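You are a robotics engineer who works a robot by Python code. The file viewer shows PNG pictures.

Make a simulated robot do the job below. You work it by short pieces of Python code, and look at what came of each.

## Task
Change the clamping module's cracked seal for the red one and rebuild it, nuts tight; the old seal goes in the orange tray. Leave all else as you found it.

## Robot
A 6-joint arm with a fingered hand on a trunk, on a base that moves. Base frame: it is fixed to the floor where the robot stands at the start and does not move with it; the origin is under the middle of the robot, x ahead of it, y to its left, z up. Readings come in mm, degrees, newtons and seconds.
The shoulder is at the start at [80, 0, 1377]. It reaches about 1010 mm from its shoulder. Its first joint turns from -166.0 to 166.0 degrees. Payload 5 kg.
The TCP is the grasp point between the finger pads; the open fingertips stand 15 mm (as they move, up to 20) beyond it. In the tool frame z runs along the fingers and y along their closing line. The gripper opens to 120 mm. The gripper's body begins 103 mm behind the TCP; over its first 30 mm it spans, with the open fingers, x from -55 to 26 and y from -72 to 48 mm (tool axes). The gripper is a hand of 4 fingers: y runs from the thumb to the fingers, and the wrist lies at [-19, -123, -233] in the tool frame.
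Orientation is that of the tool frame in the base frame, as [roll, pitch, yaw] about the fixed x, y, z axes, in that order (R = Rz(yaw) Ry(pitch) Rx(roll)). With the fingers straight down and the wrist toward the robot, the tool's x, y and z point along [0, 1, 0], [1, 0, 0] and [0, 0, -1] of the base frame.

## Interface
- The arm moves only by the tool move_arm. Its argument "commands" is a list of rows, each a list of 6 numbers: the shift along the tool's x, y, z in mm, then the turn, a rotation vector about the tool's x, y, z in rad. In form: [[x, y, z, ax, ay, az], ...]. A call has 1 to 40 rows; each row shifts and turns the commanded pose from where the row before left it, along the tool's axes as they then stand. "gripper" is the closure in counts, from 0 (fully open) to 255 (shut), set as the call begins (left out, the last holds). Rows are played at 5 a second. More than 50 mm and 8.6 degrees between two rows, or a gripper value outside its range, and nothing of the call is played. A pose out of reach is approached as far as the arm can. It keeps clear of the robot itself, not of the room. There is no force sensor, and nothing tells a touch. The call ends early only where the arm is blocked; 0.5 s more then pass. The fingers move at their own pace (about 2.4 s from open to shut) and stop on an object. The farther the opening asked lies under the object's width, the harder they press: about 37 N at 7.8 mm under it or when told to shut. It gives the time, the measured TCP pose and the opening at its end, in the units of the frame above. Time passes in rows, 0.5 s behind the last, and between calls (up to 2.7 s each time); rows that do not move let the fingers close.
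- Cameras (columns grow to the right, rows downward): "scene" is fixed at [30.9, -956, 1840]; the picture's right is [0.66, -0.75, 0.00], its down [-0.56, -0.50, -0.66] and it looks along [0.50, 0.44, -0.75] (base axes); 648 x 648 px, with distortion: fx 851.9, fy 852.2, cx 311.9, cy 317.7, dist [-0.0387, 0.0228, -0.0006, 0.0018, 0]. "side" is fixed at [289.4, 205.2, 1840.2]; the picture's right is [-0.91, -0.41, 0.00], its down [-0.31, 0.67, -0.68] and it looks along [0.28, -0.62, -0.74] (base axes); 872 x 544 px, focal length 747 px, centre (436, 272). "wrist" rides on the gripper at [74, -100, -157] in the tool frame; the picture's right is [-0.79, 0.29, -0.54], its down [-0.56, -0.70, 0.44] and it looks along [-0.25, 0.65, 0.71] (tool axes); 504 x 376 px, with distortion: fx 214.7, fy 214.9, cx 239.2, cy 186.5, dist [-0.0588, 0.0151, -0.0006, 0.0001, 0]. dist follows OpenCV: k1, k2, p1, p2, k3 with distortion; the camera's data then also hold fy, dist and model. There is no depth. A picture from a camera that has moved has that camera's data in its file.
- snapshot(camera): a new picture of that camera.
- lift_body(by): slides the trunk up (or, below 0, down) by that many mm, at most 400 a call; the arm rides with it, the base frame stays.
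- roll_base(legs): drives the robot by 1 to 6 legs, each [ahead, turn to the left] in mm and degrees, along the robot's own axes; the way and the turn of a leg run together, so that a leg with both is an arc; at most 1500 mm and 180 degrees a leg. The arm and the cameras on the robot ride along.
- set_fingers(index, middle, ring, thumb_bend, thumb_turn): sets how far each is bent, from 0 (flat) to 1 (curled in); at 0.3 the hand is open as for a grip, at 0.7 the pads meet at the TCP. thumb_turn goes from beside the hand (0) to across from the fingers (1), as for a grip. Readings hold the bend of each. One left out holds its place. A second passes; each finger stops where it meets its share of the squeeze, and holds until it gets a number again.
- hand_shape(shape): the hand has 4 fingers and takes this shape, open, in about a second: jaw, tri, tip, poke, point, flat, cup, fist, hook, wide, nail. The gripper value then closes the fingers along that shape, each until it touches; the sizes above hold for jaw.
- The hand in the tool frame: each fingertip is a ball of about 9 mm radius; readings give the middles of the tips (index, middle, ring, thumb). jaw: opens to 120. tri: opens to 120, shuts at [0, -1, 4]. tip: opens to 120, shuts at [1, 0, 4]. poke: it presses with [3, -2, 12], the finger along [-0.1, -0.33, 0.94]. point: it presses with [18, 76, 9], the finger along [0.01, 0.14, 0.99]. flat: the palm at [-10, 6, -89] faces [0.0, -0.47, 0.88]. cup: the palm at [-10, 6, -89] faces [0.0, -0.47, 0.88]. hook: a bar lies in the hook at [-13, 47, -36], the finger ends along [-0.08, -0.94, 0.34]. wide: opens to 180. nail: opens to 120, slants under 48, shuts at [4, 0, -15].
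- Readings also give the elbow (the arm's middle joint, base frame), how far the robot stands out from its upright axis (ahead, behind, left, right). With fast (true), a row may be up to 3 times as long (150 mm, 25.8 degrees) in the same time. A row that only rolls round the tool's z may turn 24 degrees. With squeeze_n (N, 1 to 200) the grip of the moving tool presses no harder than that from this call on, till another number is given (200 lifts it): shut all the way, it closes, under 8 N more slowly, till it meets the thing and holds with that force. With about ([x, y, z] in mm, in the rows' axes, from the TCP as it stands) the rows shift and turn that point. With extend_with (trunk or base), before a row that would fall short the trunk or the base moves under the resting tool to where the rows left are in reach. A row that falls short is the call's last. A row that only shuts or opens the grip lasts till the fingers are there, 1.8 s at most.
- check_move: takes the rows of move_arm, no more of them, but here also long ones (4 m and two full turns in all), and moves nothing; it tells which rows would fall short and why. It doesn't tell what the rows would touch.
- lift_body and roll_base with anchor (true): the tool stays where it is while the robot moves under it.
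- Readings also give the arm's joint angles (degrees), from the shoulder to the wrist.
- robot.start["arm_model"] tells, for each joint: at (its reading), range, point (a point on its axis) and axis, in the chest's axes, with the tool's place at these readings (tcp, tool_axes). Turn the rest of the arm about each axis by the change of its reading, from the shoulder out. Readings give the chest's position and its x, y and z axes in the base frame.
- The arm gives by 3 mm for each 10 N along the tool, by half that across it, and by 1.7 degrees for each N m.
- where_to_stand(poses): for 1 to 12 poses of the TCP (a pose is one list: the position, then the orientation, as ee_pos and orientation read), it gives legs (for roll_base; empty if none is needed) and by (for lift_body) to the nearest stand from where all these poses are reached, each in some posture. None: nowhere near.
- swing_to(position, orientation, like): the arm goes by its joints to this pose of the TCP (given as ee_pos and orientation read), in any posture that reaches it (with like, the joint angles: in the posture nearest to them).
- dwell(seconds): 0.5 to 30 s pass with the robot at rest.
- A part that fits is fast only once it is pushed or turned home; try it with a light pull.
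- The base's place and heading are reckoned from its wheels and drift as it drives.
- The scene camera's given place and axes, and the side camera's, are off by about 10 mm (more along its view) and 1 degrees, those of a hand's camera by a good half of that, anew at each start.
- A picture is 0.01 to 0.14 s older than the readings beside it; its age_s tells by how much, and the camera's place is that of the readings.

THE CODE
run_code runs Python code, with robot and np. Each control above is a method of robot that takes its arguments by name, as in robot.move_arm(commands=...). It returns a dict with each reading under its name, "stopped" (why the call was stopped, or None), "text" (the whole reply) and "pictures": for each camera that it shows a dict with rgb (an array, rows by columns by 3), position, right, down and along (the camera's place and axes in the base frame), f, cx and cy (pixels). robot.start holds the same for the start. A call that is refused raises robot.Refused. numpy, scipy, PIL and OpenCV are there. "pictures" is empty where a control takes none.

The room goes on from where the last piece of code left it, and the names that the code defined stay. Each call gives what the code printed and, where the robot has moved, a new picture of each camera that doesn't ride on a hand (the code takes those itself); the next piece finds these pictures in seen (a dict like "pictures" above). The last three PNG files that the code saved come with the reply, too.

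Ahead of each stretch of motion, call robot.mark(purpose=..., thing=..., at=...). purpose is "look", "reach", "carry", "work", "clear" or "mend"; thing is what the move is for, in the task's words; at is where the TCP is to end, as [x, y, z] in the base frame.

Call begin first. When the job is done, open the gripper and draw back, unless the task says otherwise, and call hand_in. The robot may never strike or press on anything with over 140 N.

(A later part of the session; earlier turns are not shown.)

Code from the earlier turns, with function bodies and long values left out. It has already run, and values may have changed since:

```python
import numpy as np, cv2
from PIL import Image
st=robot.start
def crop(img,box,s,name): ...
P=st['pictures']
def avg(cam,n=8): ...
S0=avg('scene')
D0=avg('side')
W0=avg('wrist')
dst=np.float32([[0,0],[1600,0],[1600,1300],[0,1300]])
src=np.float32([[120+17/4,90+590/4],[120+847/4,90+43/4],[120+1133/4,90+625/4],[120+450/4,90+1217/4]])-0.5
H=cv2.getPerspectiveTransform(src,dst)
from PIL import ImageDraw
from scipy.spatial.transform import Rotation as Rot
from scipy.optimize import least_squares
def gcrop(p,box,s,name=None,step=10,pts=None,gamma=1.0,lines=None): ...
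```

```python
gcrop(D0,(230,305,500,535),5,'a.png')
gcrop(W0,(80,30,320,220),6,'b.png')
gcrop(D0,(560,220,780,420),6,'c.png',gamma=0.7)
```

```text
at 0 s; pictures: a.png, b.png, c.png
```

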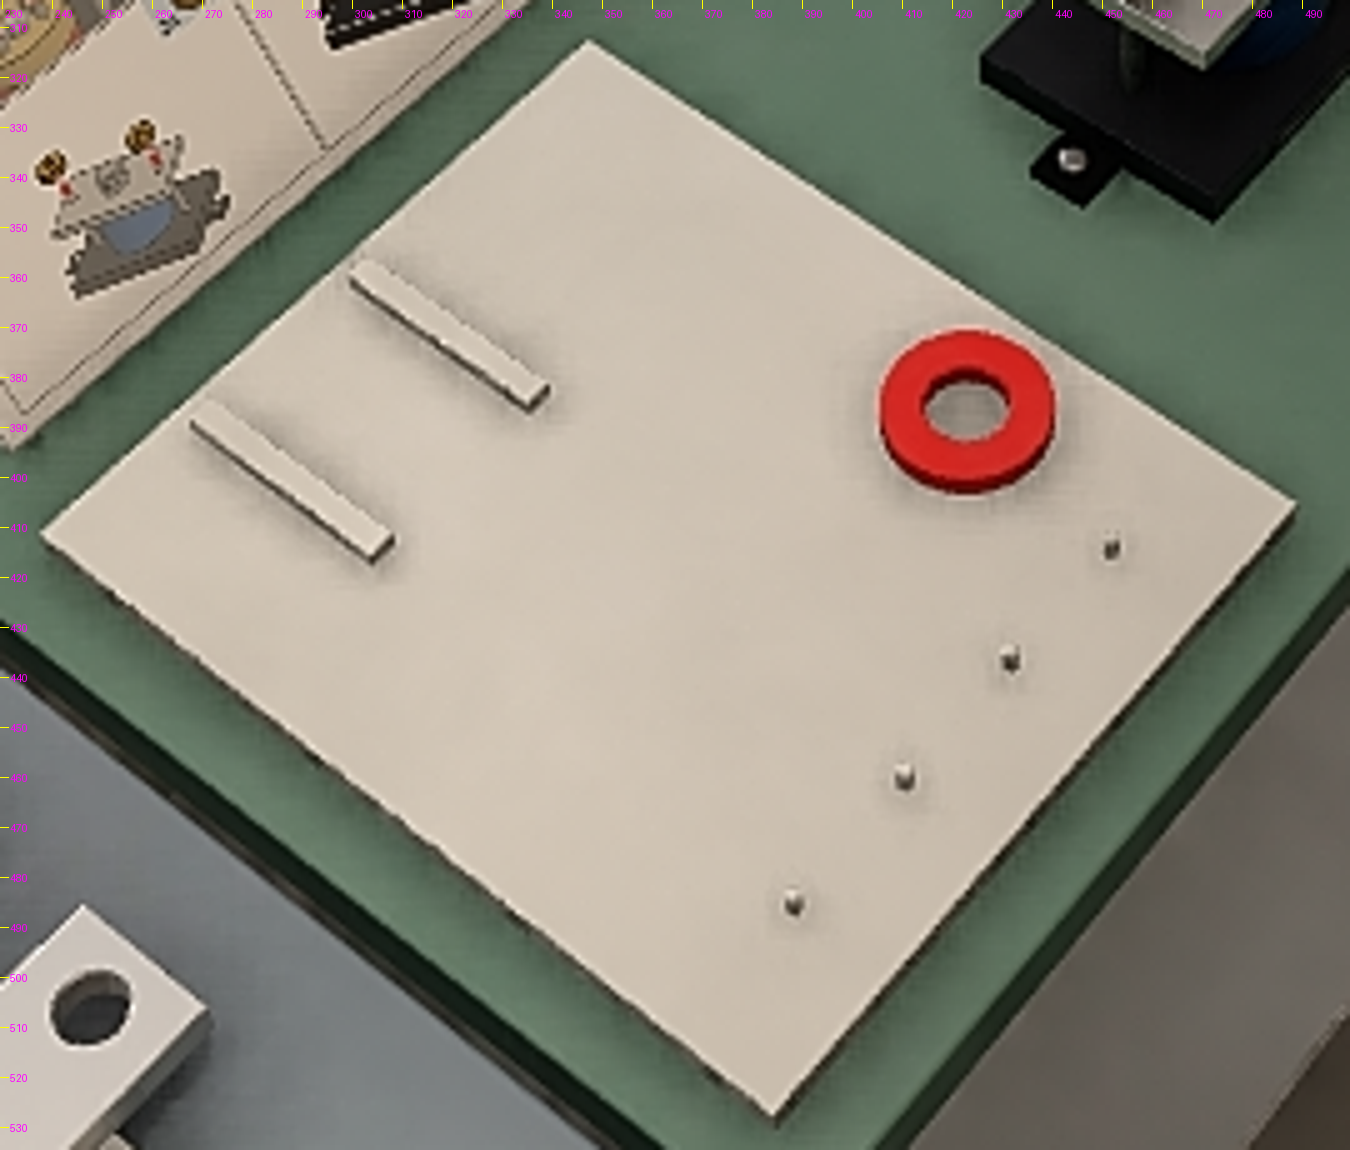

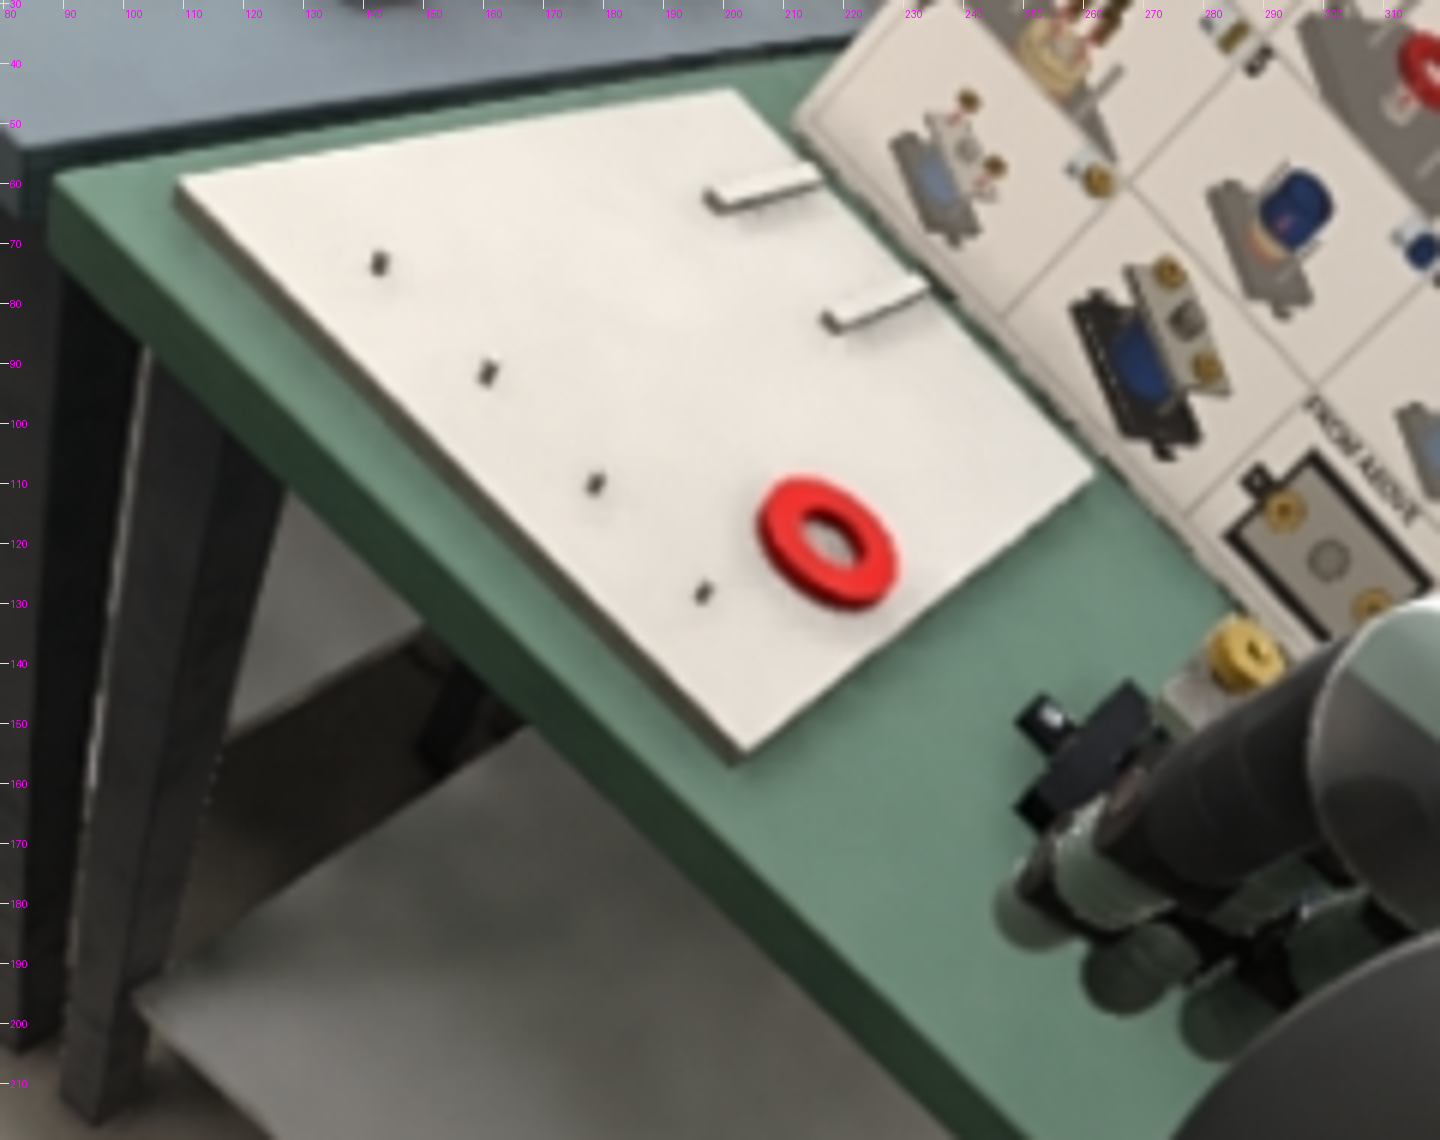

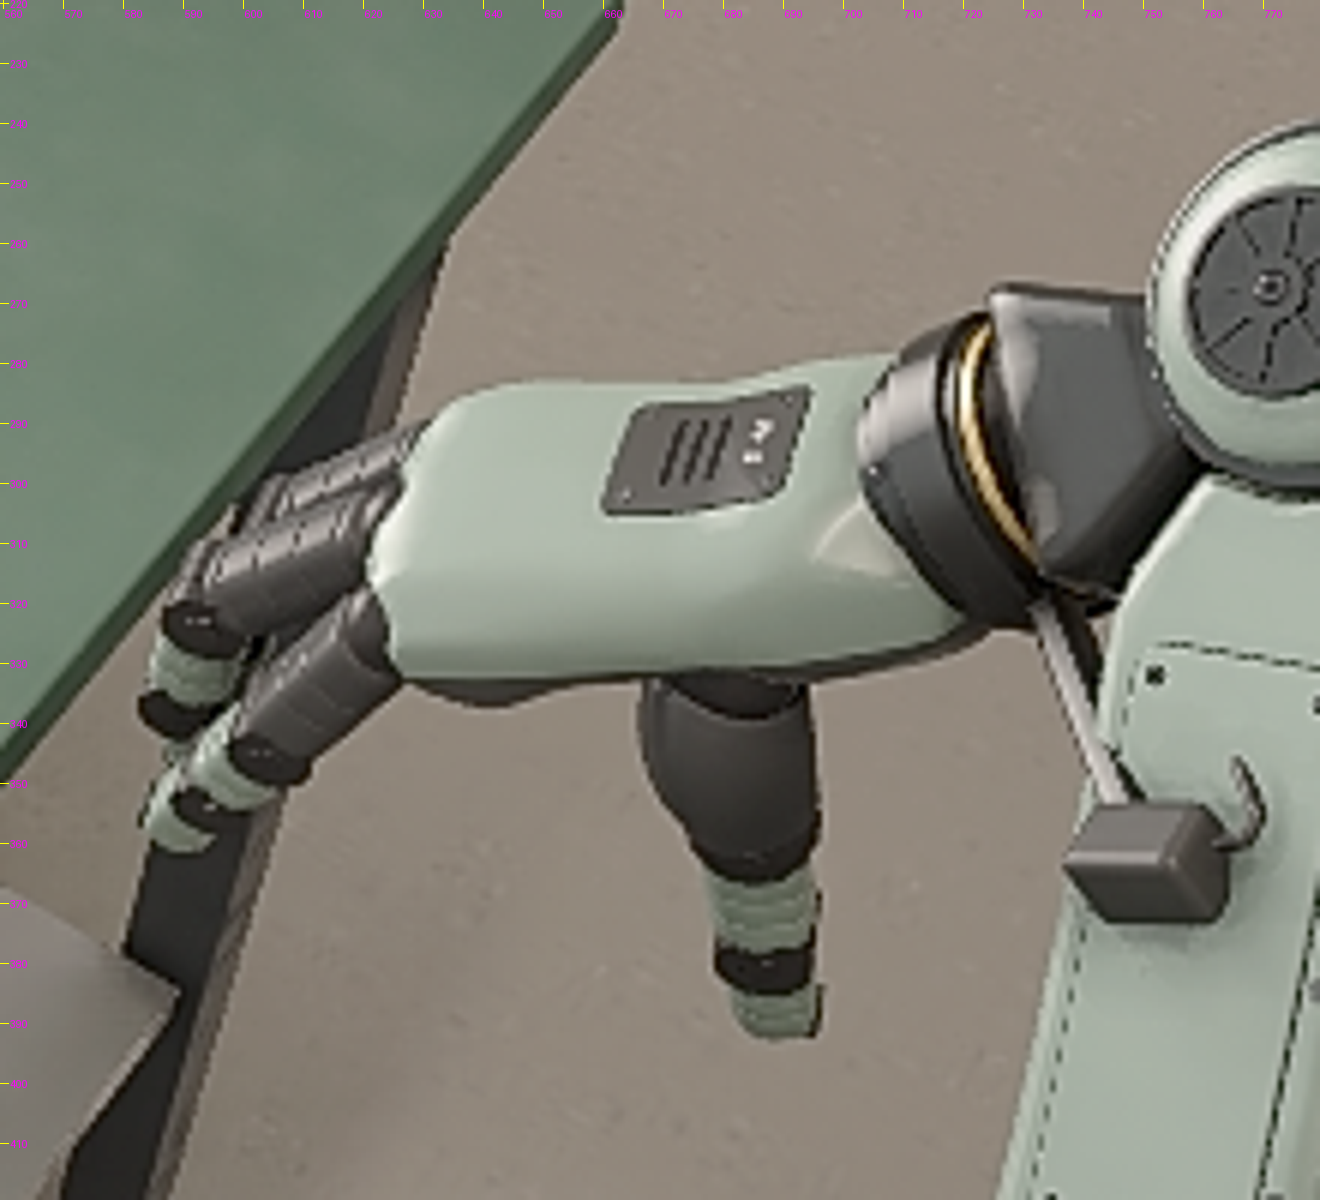

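```python
def Rm(o): return Rot.from_euler('xyz',o,degrees=True).as_matrix()
def camR(p):
    M=np.array([p['right'],p['down'],p['along']],float).T
    U,_,Vt=np.linalg.svd(M); return U@Vt
def projc(p,Xc):
    Xc=np.atleast_2d(Xc); x=Xc[:,0]/Xc[:,2]; y=Xc[:,1]/Xc[:,2]
    if 'dist' in p and p['dist'] is not None:
        k1,k2,p1,p2,k3=p['dist']; r2=x*x+y*y; g=1+k1*r2+k2*r2*r2+k3*r2**3
        x,y=x*g+2*p1*x*y+p2*(r2+2*x*x), y*g+p1*(r2+2*y*y)+2*p2*x*y
    return np.c_[p['f']*x+p['cx'],p.get('fy',p['f'])*y+p['cy']]
CAL={'scene':np.zeros(6),'side':np.zeros(6),'wrist':np.zeros(6)}
def kind(p): return {648:'scene',872:'side',504:'wrist'}[p['rgb'].shape[1]]
def campose(p,cal=None):
    c=(cal or CAL)[kind(p)]
    if '_R' not in p: p['_R']=camR(p)
    R=p['_R']
    return np.array(p['position'],float)+R@c[:3], R@Rot.from_rotvec(np.radians(c[3:])).as_matrix()
def proj(p,X,cal=None):
    t,R=campose(p,cal); return projc(p,(np.atleast_2d(X)-t)@R)
def ray(p,uv):
    K=np.array([[p['f'],0,p['cx']],[0,p.get('fy',p['f']),p['cy']],[0,0,1]])
    n=cv2.undistortPointsIter(np.float64([[uv]]),K,np.array(p.get('dist',np.zeros(5)),float),None,None,(3,50,1e-9))[0,0]
    t,R=campose(p); d=R@np.r_[n,1]; return t,d/np.linalg.norm(d)
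def onz(p,uv,z):
    t,d=ray(p,uv); return t+d*(z-t[2])/d[2]
def tri(obs):
    A=np.zeros((3,3));b=np.zeros(3)
    for p,uv in obs:
        t,d=ray(p,uv);M=np.eye(3)-np.outer(d,d);A+=M;b+=M@t
    return np.linalg.solve(A,b)
OBS=[];FIX=[]
def add(p,o,s,d,sig=0.4):
    for k,(X,Y) in d.items(): OBS.append((p,k,np.array([o[0]+X/s-.5,o[1]+Y/s-.5]),sig))
def addfix(p,o,s,P,XY,sig=1.0): FIX.append((p,np.array(P),np.array([o[0]+XY[0]/s-.5,o[1]+XY[1]/s-.5]),sig))
add(S0,(300,370),8,dict(nA=(411,163),nB=(829,603),knob=(615,350),P1=(531,64),P2=(178,280),P3=(692,843),P4=(1057,601),B2=(97,492),B3=(637,1104),B4=(1102,800),B2b=(98,535)))
add(D0,(415,235),10,dict(nA=(425,576),nB=(800,196),knob=(622,352),P1=(188,588),P2=(558,805),P3=(1029,319),P4=(663,119),B2=(582,1098),B3=(1079,558),B2b=(578,1147),sA=(296,1016)))
add(S0,(135,230),5,dict(M1=(833,63),M2=(52,445),M3=(471,978),M4=(1300,513),red=(686,707),g1=(223,484),g2=(306,586),g3=(391,691),g4=(479,801),SH4=(945,65)))
add(D0,(230,305),5,dict(M1=(40,534),M2=(775,1115),M3=(1297,505),M4=(589,40),red=(968,405),g1=(794,902),g2=(905,777),g3=(1011,659),g4=(1111,547),SH4=(10,448)))
add(W0,(80,30),6,dict(M1=(733,88),M2=(177,181),M3=(745,752),M4=(1096,470),red=(830,537),g1=(380,263),g2=(488,373),g3=(596,484),g4=(704,592),nA=(1254,650),SH4=(793,122),sA=(1050,716)))
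add(S0,(320,70),4,dict(SH1=(335,45),SH2=(1167,638),SH3=(700,1342)),0.6)
add(D0,(120,90),4,dict(SH1=(17,590),SH2=(847,43),SH3=(1133,625)),0.6)
add(W0,(0,0),2.5,dict(SH2=(968,197)),0.6)
def tips(r): return np.array(r['ee_pos'])+np.array(r['fingertips'])@Rm(r['orientation']).T
T=tips(st)
addfix(W0,(80,30),6,T[0],(1033,910));addfix(W0,(80,30),6,T[1],(1123,972));addfix(W0,(80,30),6,T[2],(1220,1020))
addfix(D0,(560,220),6,T[3],(775,1000),1.5);addfix(D0,(560,220),6,T[0],(180,815),1.5)
LEVEL=[['M1','M2','M3','M4'],['P1','P2','P3','P4'],['B2','B3','B4'],['nA','nB'],['g1','g2','g3','g4']]
PT={}
def BA(verbose=True):
    global CAL
    names=sorted({o[1] for o in OBS})
    for n in names:
        if n not in PT:
            ob=[(o[0],o[2]) for o in OBS if o[1]==n]
            PT[n]=tri(ob) if len(ob)>1 else onz(*ob[0],850)
    x0=np.r_[CAL['scene'],CAL['side'],CAL['wrist'],np.concatenate([PT[n] for n in names])]
    ix={n:18+3*i for i,n in enumerate(names)}
    views={}
    for o in OBS: views.setdefault(id(o[0]),[]).append(o)
    def f(x):
        cal={'scene':x[:6],'side':x[6:12],'wrist':x[12:18]}
        r=[x[:6]/[7,7,12,.7,.7,.7],x[6:12]/[7,7,12,.7,.7,.7],x[12:18]/[4,4,6,.5,.5,.5]]
        for v in views.values():
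            X=np.array([x[ix[o[1]]:ix[o[1]]+3] for o in v])
            r.append(((proj(v[0][0],X,cal)-np.array([o[2] for o in v]))/np.array([o[3] for o in v])[:,None]).ravel())
        for p,P,uv,s in FIX: r.append((proj(p,P,cal)[0]-uv)/s)
        for L in LEVEL:
            z=np.array([x[ix[n]+2] for n in L if n in ix]); r.append((z-z.mean())/0.15)
        return np.concatenate(r)
    s=least_squares(f,x0,loss='soft_l1',f_scale=2)
    x=s.x; CAL={'scene':x[:6],'side':x[6:12],'wrist':x[12:18]}
    C=np.linalg.pinv(s.jac.T@s.jac); sd=np.sqrt(np.diag(C))
    for n in names: PT[n]=x[ix[n]:ix[n]+3].copy()
    if verbose:
        print(CAL)
        for n in names:
            print(n,PT[n].round(1),sd[ix[n]:ix[n]+3].round(1),[ (kind(o[0])[:2],float(np.linalg.norm(proj(o[0],PT[n])[0]-o[2]).round(1))) for o in OBS if o[1]==n])
        for p,P,uv,s_ in FIX: print('fix',kind(p),(proj(p,P)[0]-uv).round(1))
np.set_printoptions(suppress=True,precision=2,linewidth=160)
BA()
gcrop(S0,(50,390,230,550),6,'a.png',pts=proj(S0,T),gamma=.7)
gcrop(W0,(180,150,320,350),6,'b.png',pts=proj(W0,T),gamma=.7)
```

```text
{'scene': array([ 4.17,  1.39, 15.71,  0.5 ,  0.13,  0.34]), 'side': array([ 0.7 , -1.2 , -0.83, -0.42, -0.44, -0.46]), 'wrist': array([-2.88, -2.55, -6.46, -0.19,  0.35, -0.16])}
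B2 [ 551.6 -500.   832.1] [3.1 2.  3. ] [('sc', 0.1), ('si', 0.2)]
B2b [ 551.9 -499.9  817.9] [3.1 2.  3.1] [('sc', 0.0), ('si', 0.1)]
B3 [ 518.8 -646.6  832.1] [3.  2.7 3. ] [('sc', 0.2), ('si', 0.2)]
B4 [ 616.5 -669.8  832.1] [3.8 3.1 3. ] [('sc', 0.0)]
M1 [ 834.6 -227.1  828.1] [5.5 3.3 3. ] [('sc', 0.1), ('si', 0.2), ('wr', 0.3)]
M2 [ 539.4 -158.8  828.1] [3.2 2.7 3. ] [('sc', 0.4), ('si', 0.3), ('wr', 0.1)]
M3 [ 482.8 -403.6  828.1] [2.5 1.6 3. ] [('sc', 0.4), ('si', 0.3), ('wr', 0.3)]
M4 [ 777.7 -472.8  828.1] [5.  2.7 3. ] [('sc', 0.2), ('si', 0.0), ('wr', 0.5)]
P1 [ 636.8 -525.8  893.3] [3.7 2.3 2.5] [('sc', 0.1), ('si', 0.1)]
P2 [ 562.  -509.7  893.2] [3.1 2.  2.5] [('sc', 0.3), ('si', 0.3)]
P3 [ 531.9 -642.9  893.2] [3.  2.7 2.5] [('sc', 0.1), ('si', 0.2)]
P4 [ 607.1 -659.7  893.2] [3.6 3.  2.5] [('sc', 0.1), ('si', 0.2)]
SH1 [1011.9 -287.  1084.5] [6.7 3.9 2.5] [('sc', 0.3), ('si', 0.3)]
SH2 [ 913.7 -699.8 1084.3] [6.1 4.1 2.3] [('sc', 0.5), ('si', 0.5), ('wr', 0.5)]
SH3 [ 767.2 -665.2  820.3] [5.1 3.5 3.4] [('sc', 0.1), ('si', 0.1)]
SH4 [ 865.3 -252.2  820.9] [5.8 3.3 3.3] [('sc', 0.3), ('si', 0.2), ('wr', 0.4)]
g1 [ 562.4 -215.4  832.4] [3.3 2.4 2.9] [('sc', 0.2), ('si', 0.2), ('wr', 0.1)]
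g2 [ 551.  -264.8  832.3] [3.1 2.1 2.9] [('sc', 0.1), ('si', 0.2), ('wr', 0.2)]
g3 [ 539.3 -313.9  832.3] [3.  1.9 2.9] [('sc', 0.1), ('si', 0.1), ('wr', 0.1)]
g4 [ 527.9 -362.8  832.3] [2.9 1.7 2.9] [('sc', 0.3), ('si', 0.3), ('wr', 0.3)]
knob [ 584.1 -584.4  918.1] [3.3 2.4 2.4] [('sc', 0.0), ('si', 0.0)]
nA [ 596.4 -531.5  910.2] [3.3 2.2 2.4] [('sc', 0.1), ('si', 0.1), ('wr', 0.1)]
nB [ 572.8 -637.6  910.2] [3.3 2.7 2.4] [('sc', 0.2), ('si', 0.2)]
red [ 589.8 -387.4  837.5] [3.3 1.9 2.9] [('sc', 0.2), ('si', 0.2), ('wr', 0.4)]
sA [ 604.3 -499.7  824.7] [3.6 2.3 3.2] [('si', 0.2), ('wr', 0.3)]
fix wrist [ 0.2 -0.5]
fix wrist [-0.2 -0.1]
fix wrist [-0.7  0.3]
fix side [-0.1 -0.9]
fix side [ 1.  -0.3]
at 0 s; pictures: a.png, b.png
```

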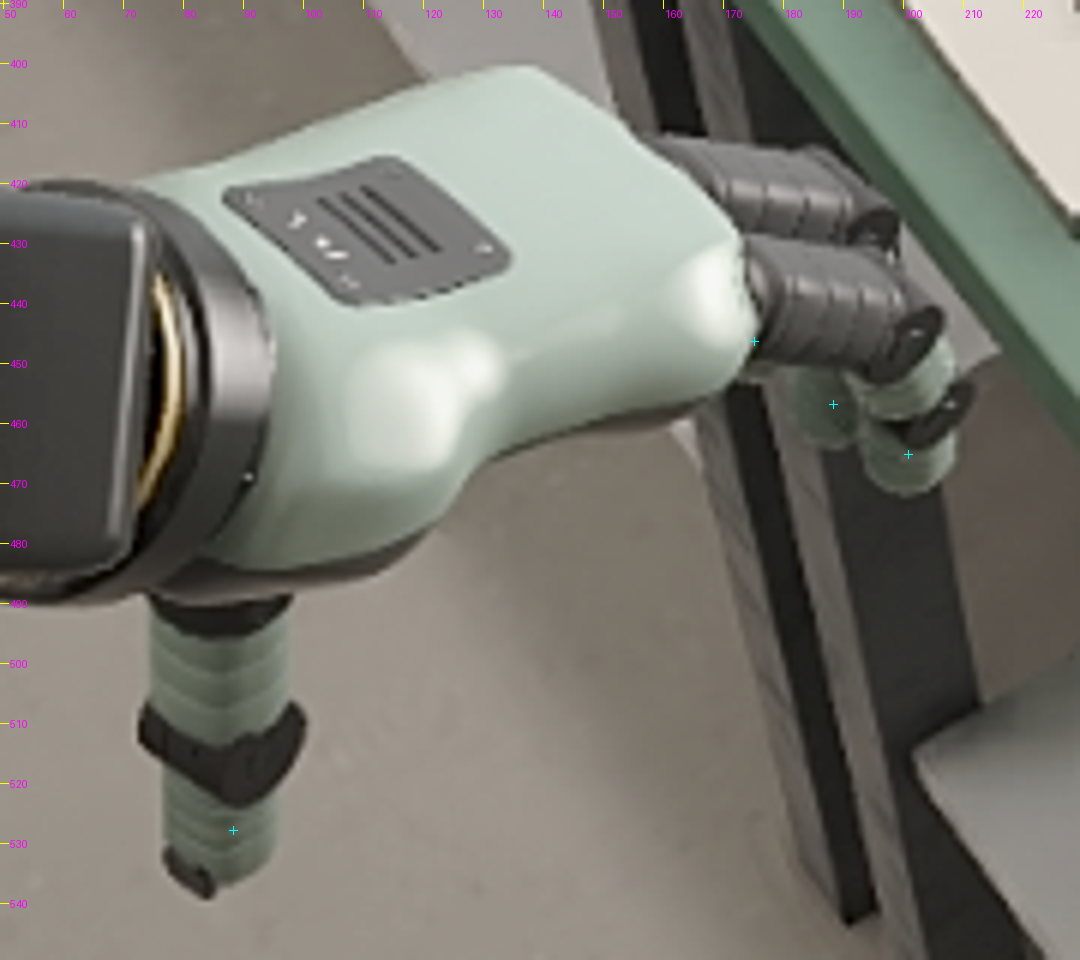

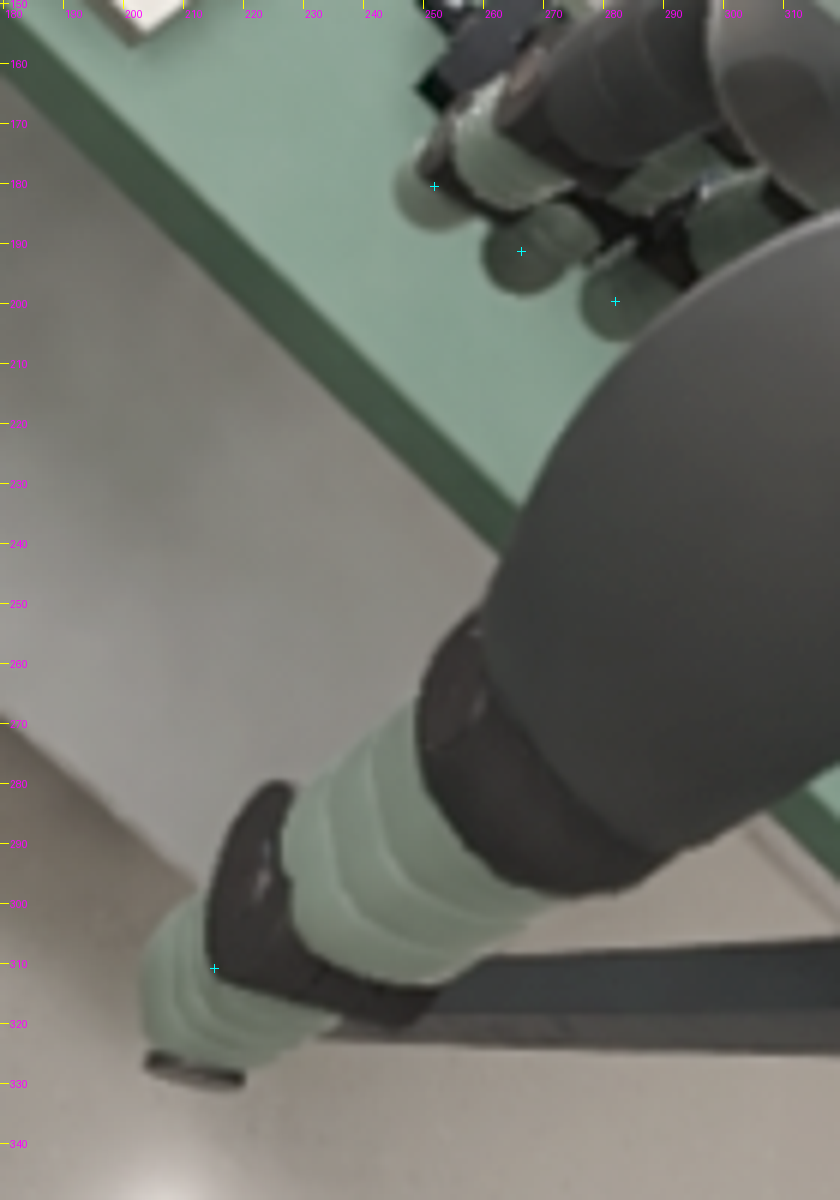

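```python
AM=st['arm_model']
at=np.array(AM['at']);pts_=np.array(AM['point']);axs=np.array(AM['axis']);rng=np.array(AM['range'])
J=[0,1,3,4,5,6]
Rt0=np.array(AM['tool_axes']).T
print(Rt0, Rm(st['orientation']))
def fk(q,chest=np.array([-0.9,0.7,1377.4]),full=False):
    R=np.eye(3);t=np.zeros(3);P=[]
    for j in J:
        a=axs[j]/np.linalg.norm(axs[j])
        P.append(R@pts_[j]+t+chest)
        Rj=Rot.from_rotvec(a*np.radians(q[j]-at[j])).as_matrix()
        t=t+R@(pts_[j]-Rj@pts_[j]);R=R@Rj
    p=R@np.array(AM['tcp'])+t+chest
    return (p,R@Rt0,P) if full else (p,R@Rt0)
def ik(p,R,q0,chest=np.array([-0.9,0.7,1377.4])):
    def f(x):
        q=np.zeros(7);q[J]=x;pp,RR=fk(q,chest)
        return np.r_[pp-p,Rot.from_matrix(RR@R.T).as_rotvec()*300]
    lo=rng[J,0];hi=rng[J,1]
    s=least_squares(f,np.clip(np.array(q0)[J],lo+.01,hi-.01),bounds=(lo,hi))
    q=np.zeros(7);q[J]=s.x
    return q,np.linalg.norm(s.fun)
def down(yaw): return Rm([180,0,yaw])
for dz in (0,100,180):
  ch=np.array([-0.9,0.7,1377.4+dz])
  for n in ('nA','nB'):
    print(n,dz)
    p=PT[n]-[0,0,5]
    q,e=ik(p,down(90),at,ch);q90=q
    out=[]
    for sgn in (1,-1):
        q=q90
        for y in range(0,200,20):
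            q,e=ik(p,down(90+sgn*y),q,ch)
            out.append((90+sgn*y,q.round(0),round(e,1)))
            if e>2:break
    for o in sorted(out,key=lambda o:o[0]): print('  ',*o)
```

```text
[[ 0.  1.  0.]
 [ 1. -0. -0.]
 [-0.  0. -1.]] [[ 0.    1.    0.01]
 [ 1.   -0.   -0.  ]
 [-0.    0.01 -1.  ]]
nA 0
   -50 [ 36.  66.   0.  12. -36. -86. 108.] 22.1
   -30 [ 37.  56.   0.  32. -37. -85.  86.] 0.0
   -10 [ 38.  46.   0.  53. -32. -81.  62.] 0.0
   10 [ 41.  40.   0.  64. -23. -75.  39.] 0.0
   30 [ 45.  38.   0.  68. -10. -70.  16.] 0.0
   50 [ 49.  39.   0.  67.   6. -69.  -9.] 0.0
   70 [ 52.  43.   0.  60.  20. -71. -33.] 0.0
   90 [ 54.  50.   0.  45.  31. -74. -57.] 0.0
   90 [ 54.  50.   0.  45.  31. -74. -57.] 0.0
   110 [ 55.  66.   0.  12.  38. -71. -86.] 5.8
nB 0
   90 [ 60.  66.   0.  12.  36. -59. -73.] 32.5
   90 [ 60.  66.   0.  12.  36. -59. -73.] 32.5
nA 100
   90 [ 54.  58.   0.  12.  38. -52. -73.] 6.1
   90 [ 54.  58.   0.  12.  38. -52. -73.] 6.1
nB 100
   90 [ 60.  59.   0.  12.  39. -50. -78.] 62.4
   90 [ 60.  59.   0.  12.  39. -50. -78.] 62.4
nA 180
   90 [ 54.  52.   0.  12.  41. -44. -78.] 39.0
   90 [ 54.  52.   0.  12.  41. -44. -78.] 39.0
nB 180
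   90 [ 59.  54.   0.  12.  41. -43. -83.] 93.9
   90 [ 59.  54.   0.  12.  41. -43. -83.] 93.9
at 0 s; pictures: none, as the robot has not moved
```

```python
gcrop(D0,(410,105,680,245),5,'a.png')
for uv in [(665,216),(445,114),(138,352),(560,343),(420,516)]: print('table',onz(D0,uv,819))
for uv in [(128,322),(380,647)]: print('table sc',onz(S0,uv,819))
for uv in [(470,134),(510,153),(467,186),(430,162)]: print('tray',onz(D0,uv,850))
print(tri([(S0,(595,491)),(D0,(467,185))]))
for uv in [(0,530),(78,592),(84,640),(30,537)]: print('base',onz(S0,uv,250),onz(S0,uv,150))
print(tri([(S0,(78,592)),(W0,(32,283))]))
```

```text
table [ 334.77 -959.54  819.  ]
table [  869.18 -1080.4    819.  ]
table [1058.35 -255.08  819.  ]
table [ 421.82 -574.28  819.  ]
table [ 503.28 -198.3   819.  ]
table sc [ 521.77 -137.07  819.  ]
table sc [ 379.65 -759.02  819.  ]
tray [ 773.13 -999.2   850.  ]
tray [ 671.97 -975.69  850.  ]
tray [ 711.88 -842.44  850.  ]
tray [ 810.75 -878.36  850.  ]
[ 715.73 -849.37  846.99]
base [243.58  83.04 250.  ] [256.44 148.72 150.  ]
base [ 266.52 -143.16  250.  ] [280.84 -91.82 150.  ]
base [ 214.31 -226.5   250.  ] [ 225.32 -180.45  150.  ]
base [275.31  23.71 250.  ] [290.19  85.63 150.  ]
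[ 213.47 -276.29  520.27]
at 0 s; pictures: a.png
```

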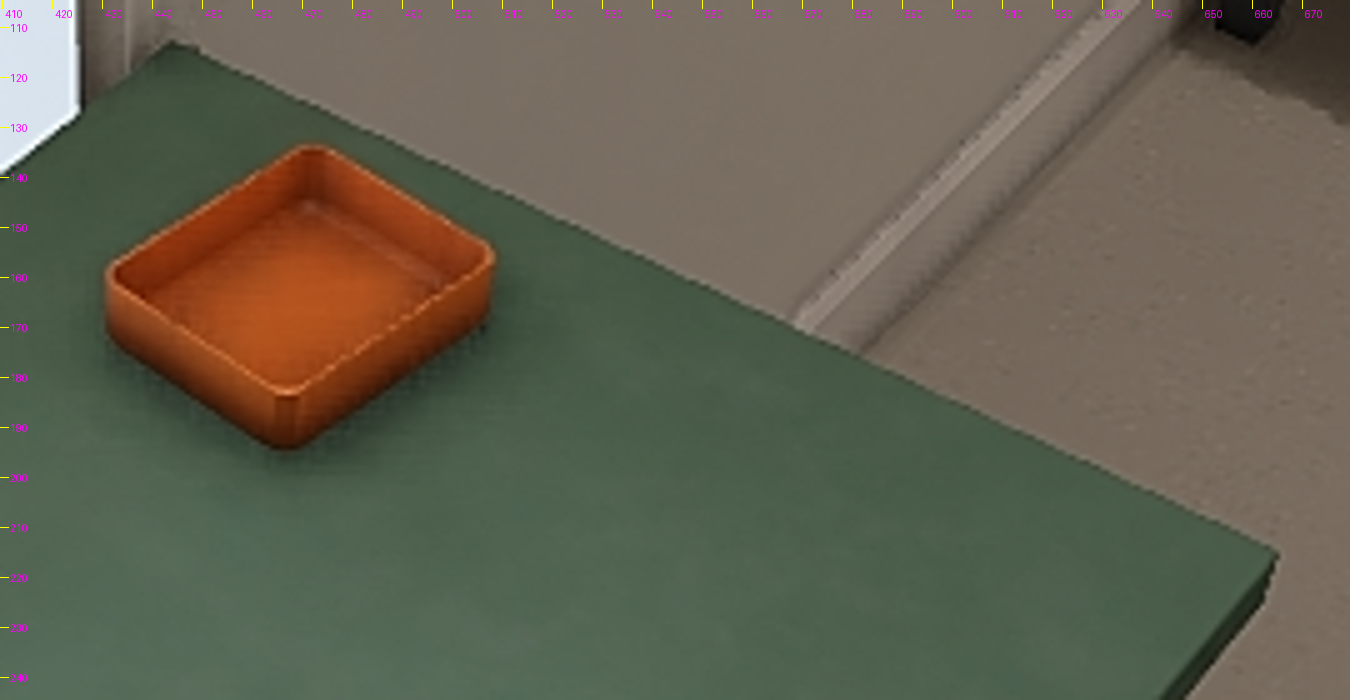

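```python
for dz in (-100,0,100):
  for d in (420,480,540,600):
    ch=np.array([0,0,1377.4+dz]); p=np.array([80+d,0,905.])
    q0=np.array([0,20,0,100,0,-80,0.]); q90,e=ik(p,down(90),q0,ch)
    lim=[];j6=[];j4=[]
    for sgn in (1,-1):
        q=q90;last=None
        for y in range(0,200,10):
            q,e=ik(p,down(90+sgn*y),q,ch)
            if e>1 or q[3]<20:break
            last=sgn*y;j6.append(q[5]);j4.append(q[3])
        lim.append(last)
    print(dz,d,q90.round(0),lim,np.round([min(j6),max(j6),min(j4),max(j4)]))
poses=[[596,-531,905,180,0,y] for y in (0,77,170)]+[[573,-638,905,180,0,y] for y in (0,77,170)]+[[742,-925,845,180,0,50],[760,-330,860,180,0,77],[590,-387,835,180,0,77]]
print(robot.where_to_stand(poses=poses)['text'])
```

```text
-100 420 [   4.    6.    0.  141.    2. -110.   -2.] [30, -30] [-114. -110.  135.  141.]
-100 480 [   3.   12.    0.  131.    2. -107.   -2.] [40, -40] [-113. -107.  122.  132.]
-100 540 [   3.   19.    0.  121.    2. -103.   -2.] [60, -50] [-114. -103.  103.  121.]
-100 600 [  2.  25.   0. 109.   1. -98.  -2.] [80, -70] [-115.  -98.   79.  110.]
0 420 [  4.  -5.   0. 132.   2. -89.  -3.] [70, -60] [-114.  -89.  113.  132.]
0 480 [  3.   3.   0. 123.   2. -88.  -3.] [70, -70] [-112.  -88.  103.  123.]
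0 540 [  3.  10.   0. 113.   2. -86.  -2.] [90, -80] [-115.  -86.   81.  113.]
0 600 [  2.  18.   0. 102.   1. -83.  -2.] [140, -90] [-115.  -83.   20.  102.]
100 420 [  4. -11.   0. 119.   2. -71.  -4.] [90, -90] [-114.  -71.   94.  119.]
100 480 [  3.  -2.   0. 110.   2. -71.  -3.] [100, -100] [-115.  -71.   77.  111.]
100 540 [  3.   6.   0. 101.   2. -70.  -3.] [170, -110] [-113.  -70.   25.  101.]
100 600 [  2.  14.   0.  90.   2. -67.  -2.] [100, -120] [-105.  -67.   33.   90.]
legs: [[0.0, -81.9], [530.3, 0.0], [0.0, 81.9]]
by: 100.0
at 0 s; pictures: scene, side
```

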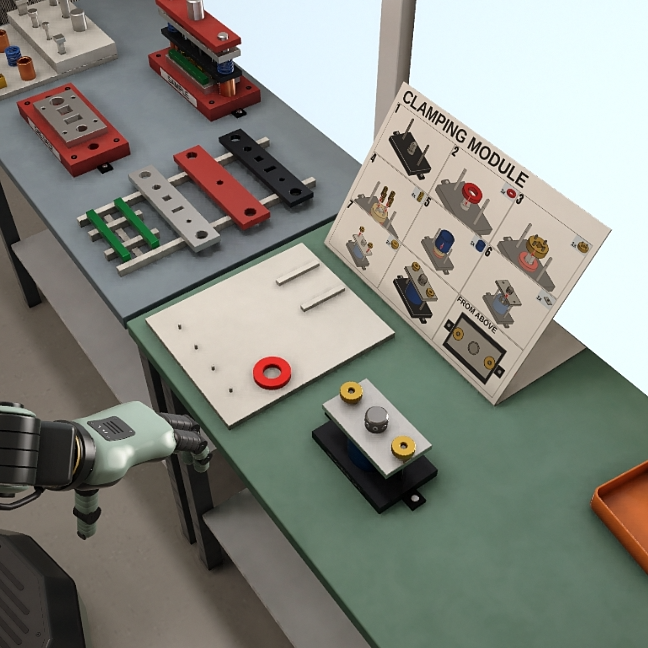

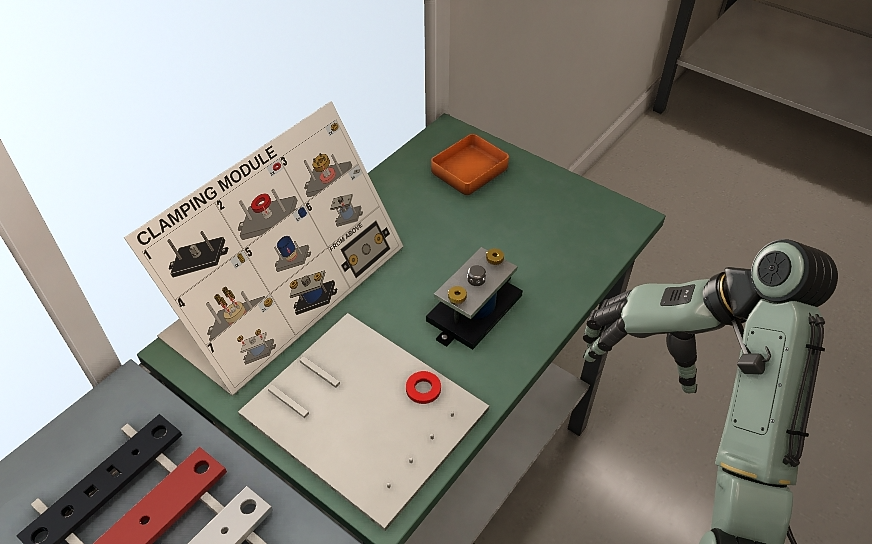

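```python
def ikw(p,R,q0,c,head,dz):
    Rb=Rm([0,0,head]); return ik(Rb.T@(np.array(p,float)-[c[0],c[1],0]),Rb.T@R,q0,np.array([0,0,1377.4+dz]))
c=(37,-511);head=-13
for dz in (110,140,170):
  print('dz',dz)
  for n in ('nA','nB'):
    p=PT[n]-[0,0,5];q90,e=ikw(p,down(77),np.array([0,0,0,100,0,-70,0.]),c,head,dz)
    lim=[]
    for sgn in (1,-1):
        q=q90;last=None
        for y in range(0,200,10):
            qq,e=ikw(p,down(77+sgn*y),q,c,head,dz)
            if e>1 or qq[3]<20:break
            last=sgn*y;q=qq
        lim.append((last,q.round(0)))
    print(n,q90.round(0),lim)
  for p,y in (([742,-925,838],55),([742,-925,838],77),([760,-330,860],77),([590,-387,835],77),([584,-584,838],77),([584,-584,1020],77)):
    q,e=ikw(p,down(y),q90,c,head,dz);print('  ',p,y,q.round(0),round(e,1))
```

```text
dz 110
nA [-14.  -3.   0. 109.  -9. -71.  14.] [(120, array([  -1.,   25.,    0.,   72.,   35., -113., -110.])), (-90, array([ -27.,   18.,    0.,   83.,  -36., -115.,  105.]))]
nB [  4.  -4.   0. 110.   2. -70.  -4.] [(110, array([  12.,   24.,    0.,   74.,   34., -115., -112.])), (-100, array([ -14.,   16.,    0.,   86.,  -37., -114.,  103.]))]
   [742, -925, 838] 55 [ 21.  44.   0.  26.  -2. -33.   2.] 0.0
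   [742, -925, 838] 77 [ 25.  51.   0.  12.  28. -31. -45.] 7.5
   [760, -330, 860] 77 [-35.  28.   0.  60. -24. -58.  42.] 0.0
   [590, -387, 835] 77 [-36.   0.   0.  94. -23. -65.  41.] 0.0
   [584, -584, 838] 77 [ -5.  -5.   0. 100.  -4. -58.   6.] 0.0
   [584, -584, 1020] 77 [ -5.   2.   0. 125.  -3. -90.   4.] 0.0
dz 140
nA [-14.  -3.   0. 105.  -9. -66.  15.] [(140, array([  -4.,   30.,    0.,   58.,   27., -114., -130.])), (-100, array([ -26.,   21.,    0.,   73.,  -32., -114.,  118.]))]
nB [  4.  -4.   0. 106.   2. -65.  -4.] [(120, array([  10.,   27.,    0.,   64.,   30., -114., -124.])), (-110, array([ -14.,   19.,    0.,   77.,  -33., -114.,  115.]))]
   [742, -925, 838] 55 [ 20.  49.   0.  12.  -3. -23.   4.] 10.9
   [742, -925, 838] 77 [ 24.  49.   0.  12.  30. -28. -46.] 22.8
   [760, -330, 860] 77 [-35.  29.   0.  53. -25. -53.  45.] 0.0
   [590, -387, 835] 77 [-36.   1.   0.  89. -24. -60.  43.] 0.0
   [584, -584, 838] 77 [ -5.  -4.   0.  94.  -4. -53.   7.] 0.0
   [584, -584, 1020] 77 [ -5.  -0.   0. 121.  -3. -84.   5.] 0.0
dz 170
nA [-14.  -3.   0. 100. -10. -61.  16.] [(180, array([ -12.,   38.,    0.,   39.,    8., -113., -167.])), (-120, array([ -23.,   28.,    0.,   57.,  -23., -114.,  139.]))]
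nB [  4.  -5.   0. 101.   3. -60.  -4.] [(160, array([   3.,   35.,    0.,   45.,   11., -115., -161.])), (-130, array([ -11.,   25.,    0.,   62.,  -25., -115.,  136.]))]
   [742, -925, 838] 55 [ 20.  46.   0.  12.  -3. -20.   5.] 27.9
   [742, -925, 838] 77 [ 24.  47.   0.  12.  32. -25. -48.] 39.1
   [760, -330, 860] 77 [-35.  31.   0.  44. -28. -47.  49.] 0.0
   [590, -387, 835] 77 [-36.   1.   0.  83. -26. -56.  45.] 0.0
   [584, -584, 838] 77 [ -5.  -4.   0.  89.  -4. -48.   7.] 0.0
   [584, -584, 1020] 77 [ -5.  -2.   0. 118.  -3. -79.   5.] 0.0
at 0 s; pictures: none, as the robot has not moved
```

```python
LOG=[]
cur={'p':np.array(st['ee_pos'],float),'R':Rm(st['orientation'])}
last=st
def show(r):
    print('t',r['t'],'pos',r['ee_pos'],'ori',r['orientation'],'w',r['width'],'stop',r['stopped'])
    print('   tips',r['fingertips'],'bend',r['bend'])
    print('   q',r['joint angles'],'chest',r['chest position'],'cmd-meas',(cur['p']-r['ee_pos']).round(1),np.degrees(Rot.from_matrix(cur['R']@Rm(r['orientation']).T).as_rotvec()).round(1))
def sync(r):
    cur['p']=np.array(r['ee_pos'],float);cur['R']=Rm(r['orientation'])
def note(r,s=True):
    global last
    last=r;LOG.append({k:v for k,v in r.items() if k!='pictures'})
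    if s: show(r)
    return r
def rows_for(poses):
    p,R=cur['p'],cur['R'];rows=[]
    for P,Q in poses:
        rows.append([float(v) for v in np.r_[R.T@(np.array(P)-p),Rot.from_matrix(R.T@Q).as_rotvec()]]);p,R=np.array(P,float),Q
    return rows
def play(poses,s=True,**kw):
    for i in range(0,len(poses),40):
        ch=poses[i:i+40]
        r=robot.move_arm(commands=rows_for(ch),**kw)
        cur['p'],cur['R']=np.array(ch[-1][0],float),ch[-1][1]
        if r['stopped']: print('STOPPED',r['text']); note(r); return r
    return note(r,s)
def seg(a,b,step=40,astep=8,ease=True,n=None):
    (p0,R0),(p1,R1)=a,b;p0=np.array(p0,float);p1=np.array(p1,float)
    rv=Rot.from_matrix(R0.T@R1).as_rotvec()
    k=1.45 if ease else 1
    if n is None: n=max(1,int(np.ceil(k*max(np.linalg.norm(p1-p0)/step,np.degrees(np.linalg.norm(rv))/astep))))
    out=[]
    for i in range(1,n+1):
        t=i/n
        if ease: t=0.85*(3*t*t-2*t**3)+0.15*t
        out.append((p0+(p1-p0)*t,R0@Rot.from_rotvec(rv*t).as_matrix()))
    return out
def here(): return (cur['p'].copy(),cur['R'].copy())
def go(p,R=None,step=40,astep=8,ease=True,n=None,**kw):
    if R is None: R=cur['R']
    elif np.isscalar(R): R=down(R)
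    return play(seg(here(),(p,R),step,astep,ease,n),**kw)
def curve(way,R1,step=40,astep=8,rad=40):
    # flowing path through way points with rounded corners
    P=[cur['p'].copy()]+[np.array(w,float) for w in way]
    D=[P[0]]
    for i in range(1,len(P)-1):
        a,b,c=P[i-1],P[i],P[i+1];la=np.linalg.norm(b-a);lc=np.linalg.norm(c-b)
        r=min(rad,la*.5,lc*.5);s=b+(a-b)/la*r;e=b+(c-b)/lc*r
        for t in np.linspace(0,1,12): D.append((1-t)**2*s+2*t*(1-t)*b+t*t*e)
    D.append(P[-1]);D=np.array(D);L=np.r_[0,np.cumsum(np.linalg.norm(np.diff(D,axis=0),axis=1))]
    if np.isscalar(R1): R1=down(R1)
    R0=cur['R'];rv=Rot.from_matrix(R0.T@R1).as_rotvec()
    n=max(2,int(np.ceil(1.45*max(L[-1]/step,np.degrees(np.linalg.norm(rv))/astep))));out=[]
    for i in range(1,n+1):
        t=i/n;t=0.85*(3*t*t-2*t**3)+0.15*t
        out.append((np.array([np.interp(t*L[-1],L,D[:,k]) for k in range(3)]),R0@Rot.from_rotvec(rv*t).as_matrix()))
    return out
robot.mark(purpose='reach',thing='near nut of the clamping module',at=[560,-525,1040])
r=note(robot.lift_body(by=150));sync(r)
r=go([560,-525,1040],77.5,gripper=90)
print(r['text'])
```

```text
t 2.4 pos [288.5, -464.4, 1126.7] ori [179.6, 0.1, 89.9] w 119.6 stop None
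   tips [[7.8, 68.3, 3.8], [-14.6, 68.6, 4.1], [-36.2, 69.0, 0.1], [0.2, -69.4, 1.9]] bend [0.3, 0.3, 0.3, 0.3, 0.97]
   q [80.1, 24.5, 0.0, 105.4, 41.1, -115.4, -56.9] chest [-0.2, -0.4, 1524.3] cmd-meas [  -1.1    0.6 -151.6] [0. 0. 0.]
t 5.1 pos [559.7, -525.0, 1038.6] ori [-179.6, 0.0, 77.4] w 76.2 stop None
   tips [[7.8, 47.7, 4.7], [-14.0, 47.3, 4.6], [-36.3, 47.5, -0.4], [0.1, -49.1, 3.1]] bend [0.44, 0.44, 0.44, 0.45, 0.99]
   q [55.5, 39.4, 0.0, 63.4, 24.8, -75.6, -43.4] chest [-0.3, -0.2, 1524.3] cmd-meas [0.3 0.  1.4] [-0.1 -0.4  0.1]
t: 5.1
ee_pos: [559.7, -525.0, 1038.6]
orientation: [-179.6, 0.0, 77.4]
width: 76.2
shape: jaw
bend: [0.44, 0.44, 0.44, 0.45, 0.99]
fingertips: [[7.8, 47.7, 4.7], [-14.0, 47.3, 4.6], [-36.3, 47.5, -0.4], [0.1, -49.1, 3.1]]
joint angles: [55.5, 39.4, 0.0, 63.4, 24.8, -75.6, -43.4]
elbow: [244.7, -237.2, 1237.0]
joints allow a turn about the tool's z of: [120.0, -30.0]
trunk travel left (down, up): [-806.0, 34.0]
robot x, y, heading: [-0.2, -3.0, 0.1]
stands out: [642.0, 296.0, 338.0, 590.0]
chest position: [-0.3, -0.2, 1524.3]
chest axes: [[1.0, 0.0, 0.0], [0.0, 1.0, 0.0002], [0.0, -0.0002, 1.0]]
at 5 s; pictures: scene, side
```

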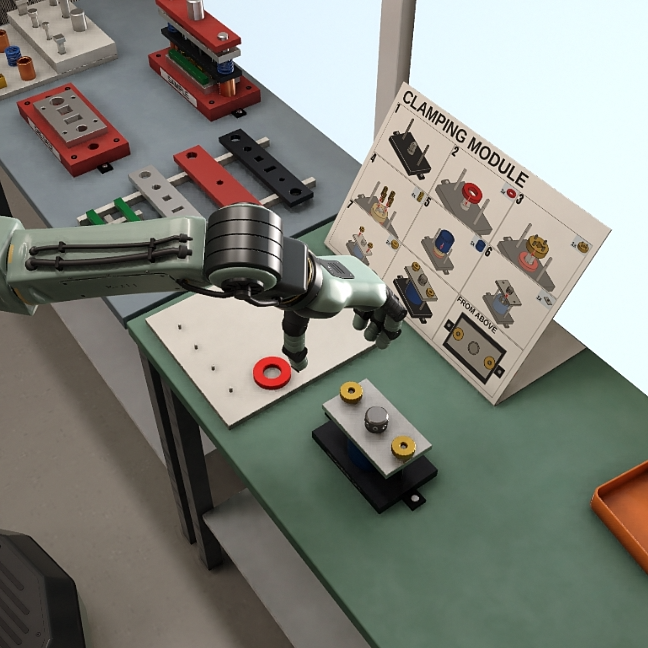

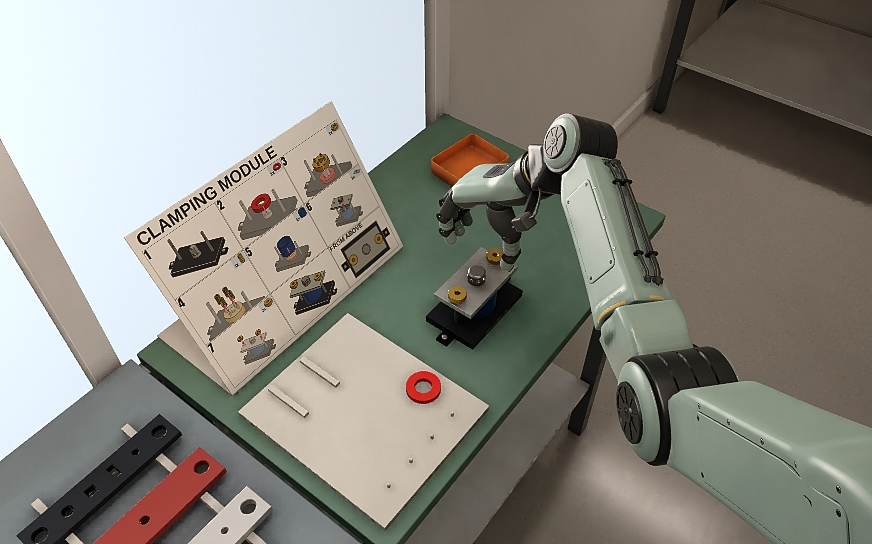

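```python
W1=avg('wrist');S1=avg('scene',3);D1=avg('side',3);r1=last
gcrop(W1,(0,0,504,376),2.5,'a.png',step=20)
robot.mark(purpose='reach',thing='near nut of the clamping module',at=[560,-525,1040])
r=note(robot.roll_base(legs=[[0,-85.9],[509,0],[0,72.8]],anchor=True));print(r['text'])
W2=avg('wrist');S2=avg('scene',3);D2=avg('side',3);r2=last
gcrop(W2,(0,0,504,376),2.5,'b.png',step=20)
```

```text
t 38.1 pos [558.5, -519.4, 1037.8] ori [-179.7, -0.2, 77.8] w 76.2 stop None
   tips [[7.8, 47.7, 4.7], [-14.0, 47.3, 4.6], [-36.3, 47.5, -0.4], [0.1, -49.1, 3.1]] bend [0.45, 0.44, 0.44, 0.45, 0.99]
   q [-13.1, -4.1, 0.0, 127.7, -7.8, -87.6, 11.1] chest [43.1, -501.5, 1525.3] cmd-meas [ 1.5 -5.6  2.2] [-0.3 -0.3 -0.3]
t: 38.1
ee_pos: [558.5, -519.4, 1037.8]
orientation: [-179.7, -0.2, 77.8]
width: 76.2
shape: jaw
bend: [0.45, 0.44, 0.44, 0.45, 0.99]
fingertips: [[7.8, 47.7, 4.7], [-14.0, 47.3, 4.6], [-36.3, 47.5, -0.4], [0.1, -49.1, 3.1]]
joint angles: [-13.1, -4.1, 0.0, 127.7, -7.8, -87.6, 11.1]
elbow: [132.9, -516.7, 1114.1]
trunk travel left (down, up): [-804.0, 36.0]
robot x, y, heading: [44.8, -503.0, -11.9]
stands out: [593.0, 296.0, 338.0, 338.0]
chest position: [43.1, -501.5, 1525.3]
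chest axes: [[0.978, -0.2086, 0.0], [0.2086, 0.978, 0.0], [0.0, 0.0, 1.0]]
at 38 s; pictures: scene, side, a.png, b.png
```

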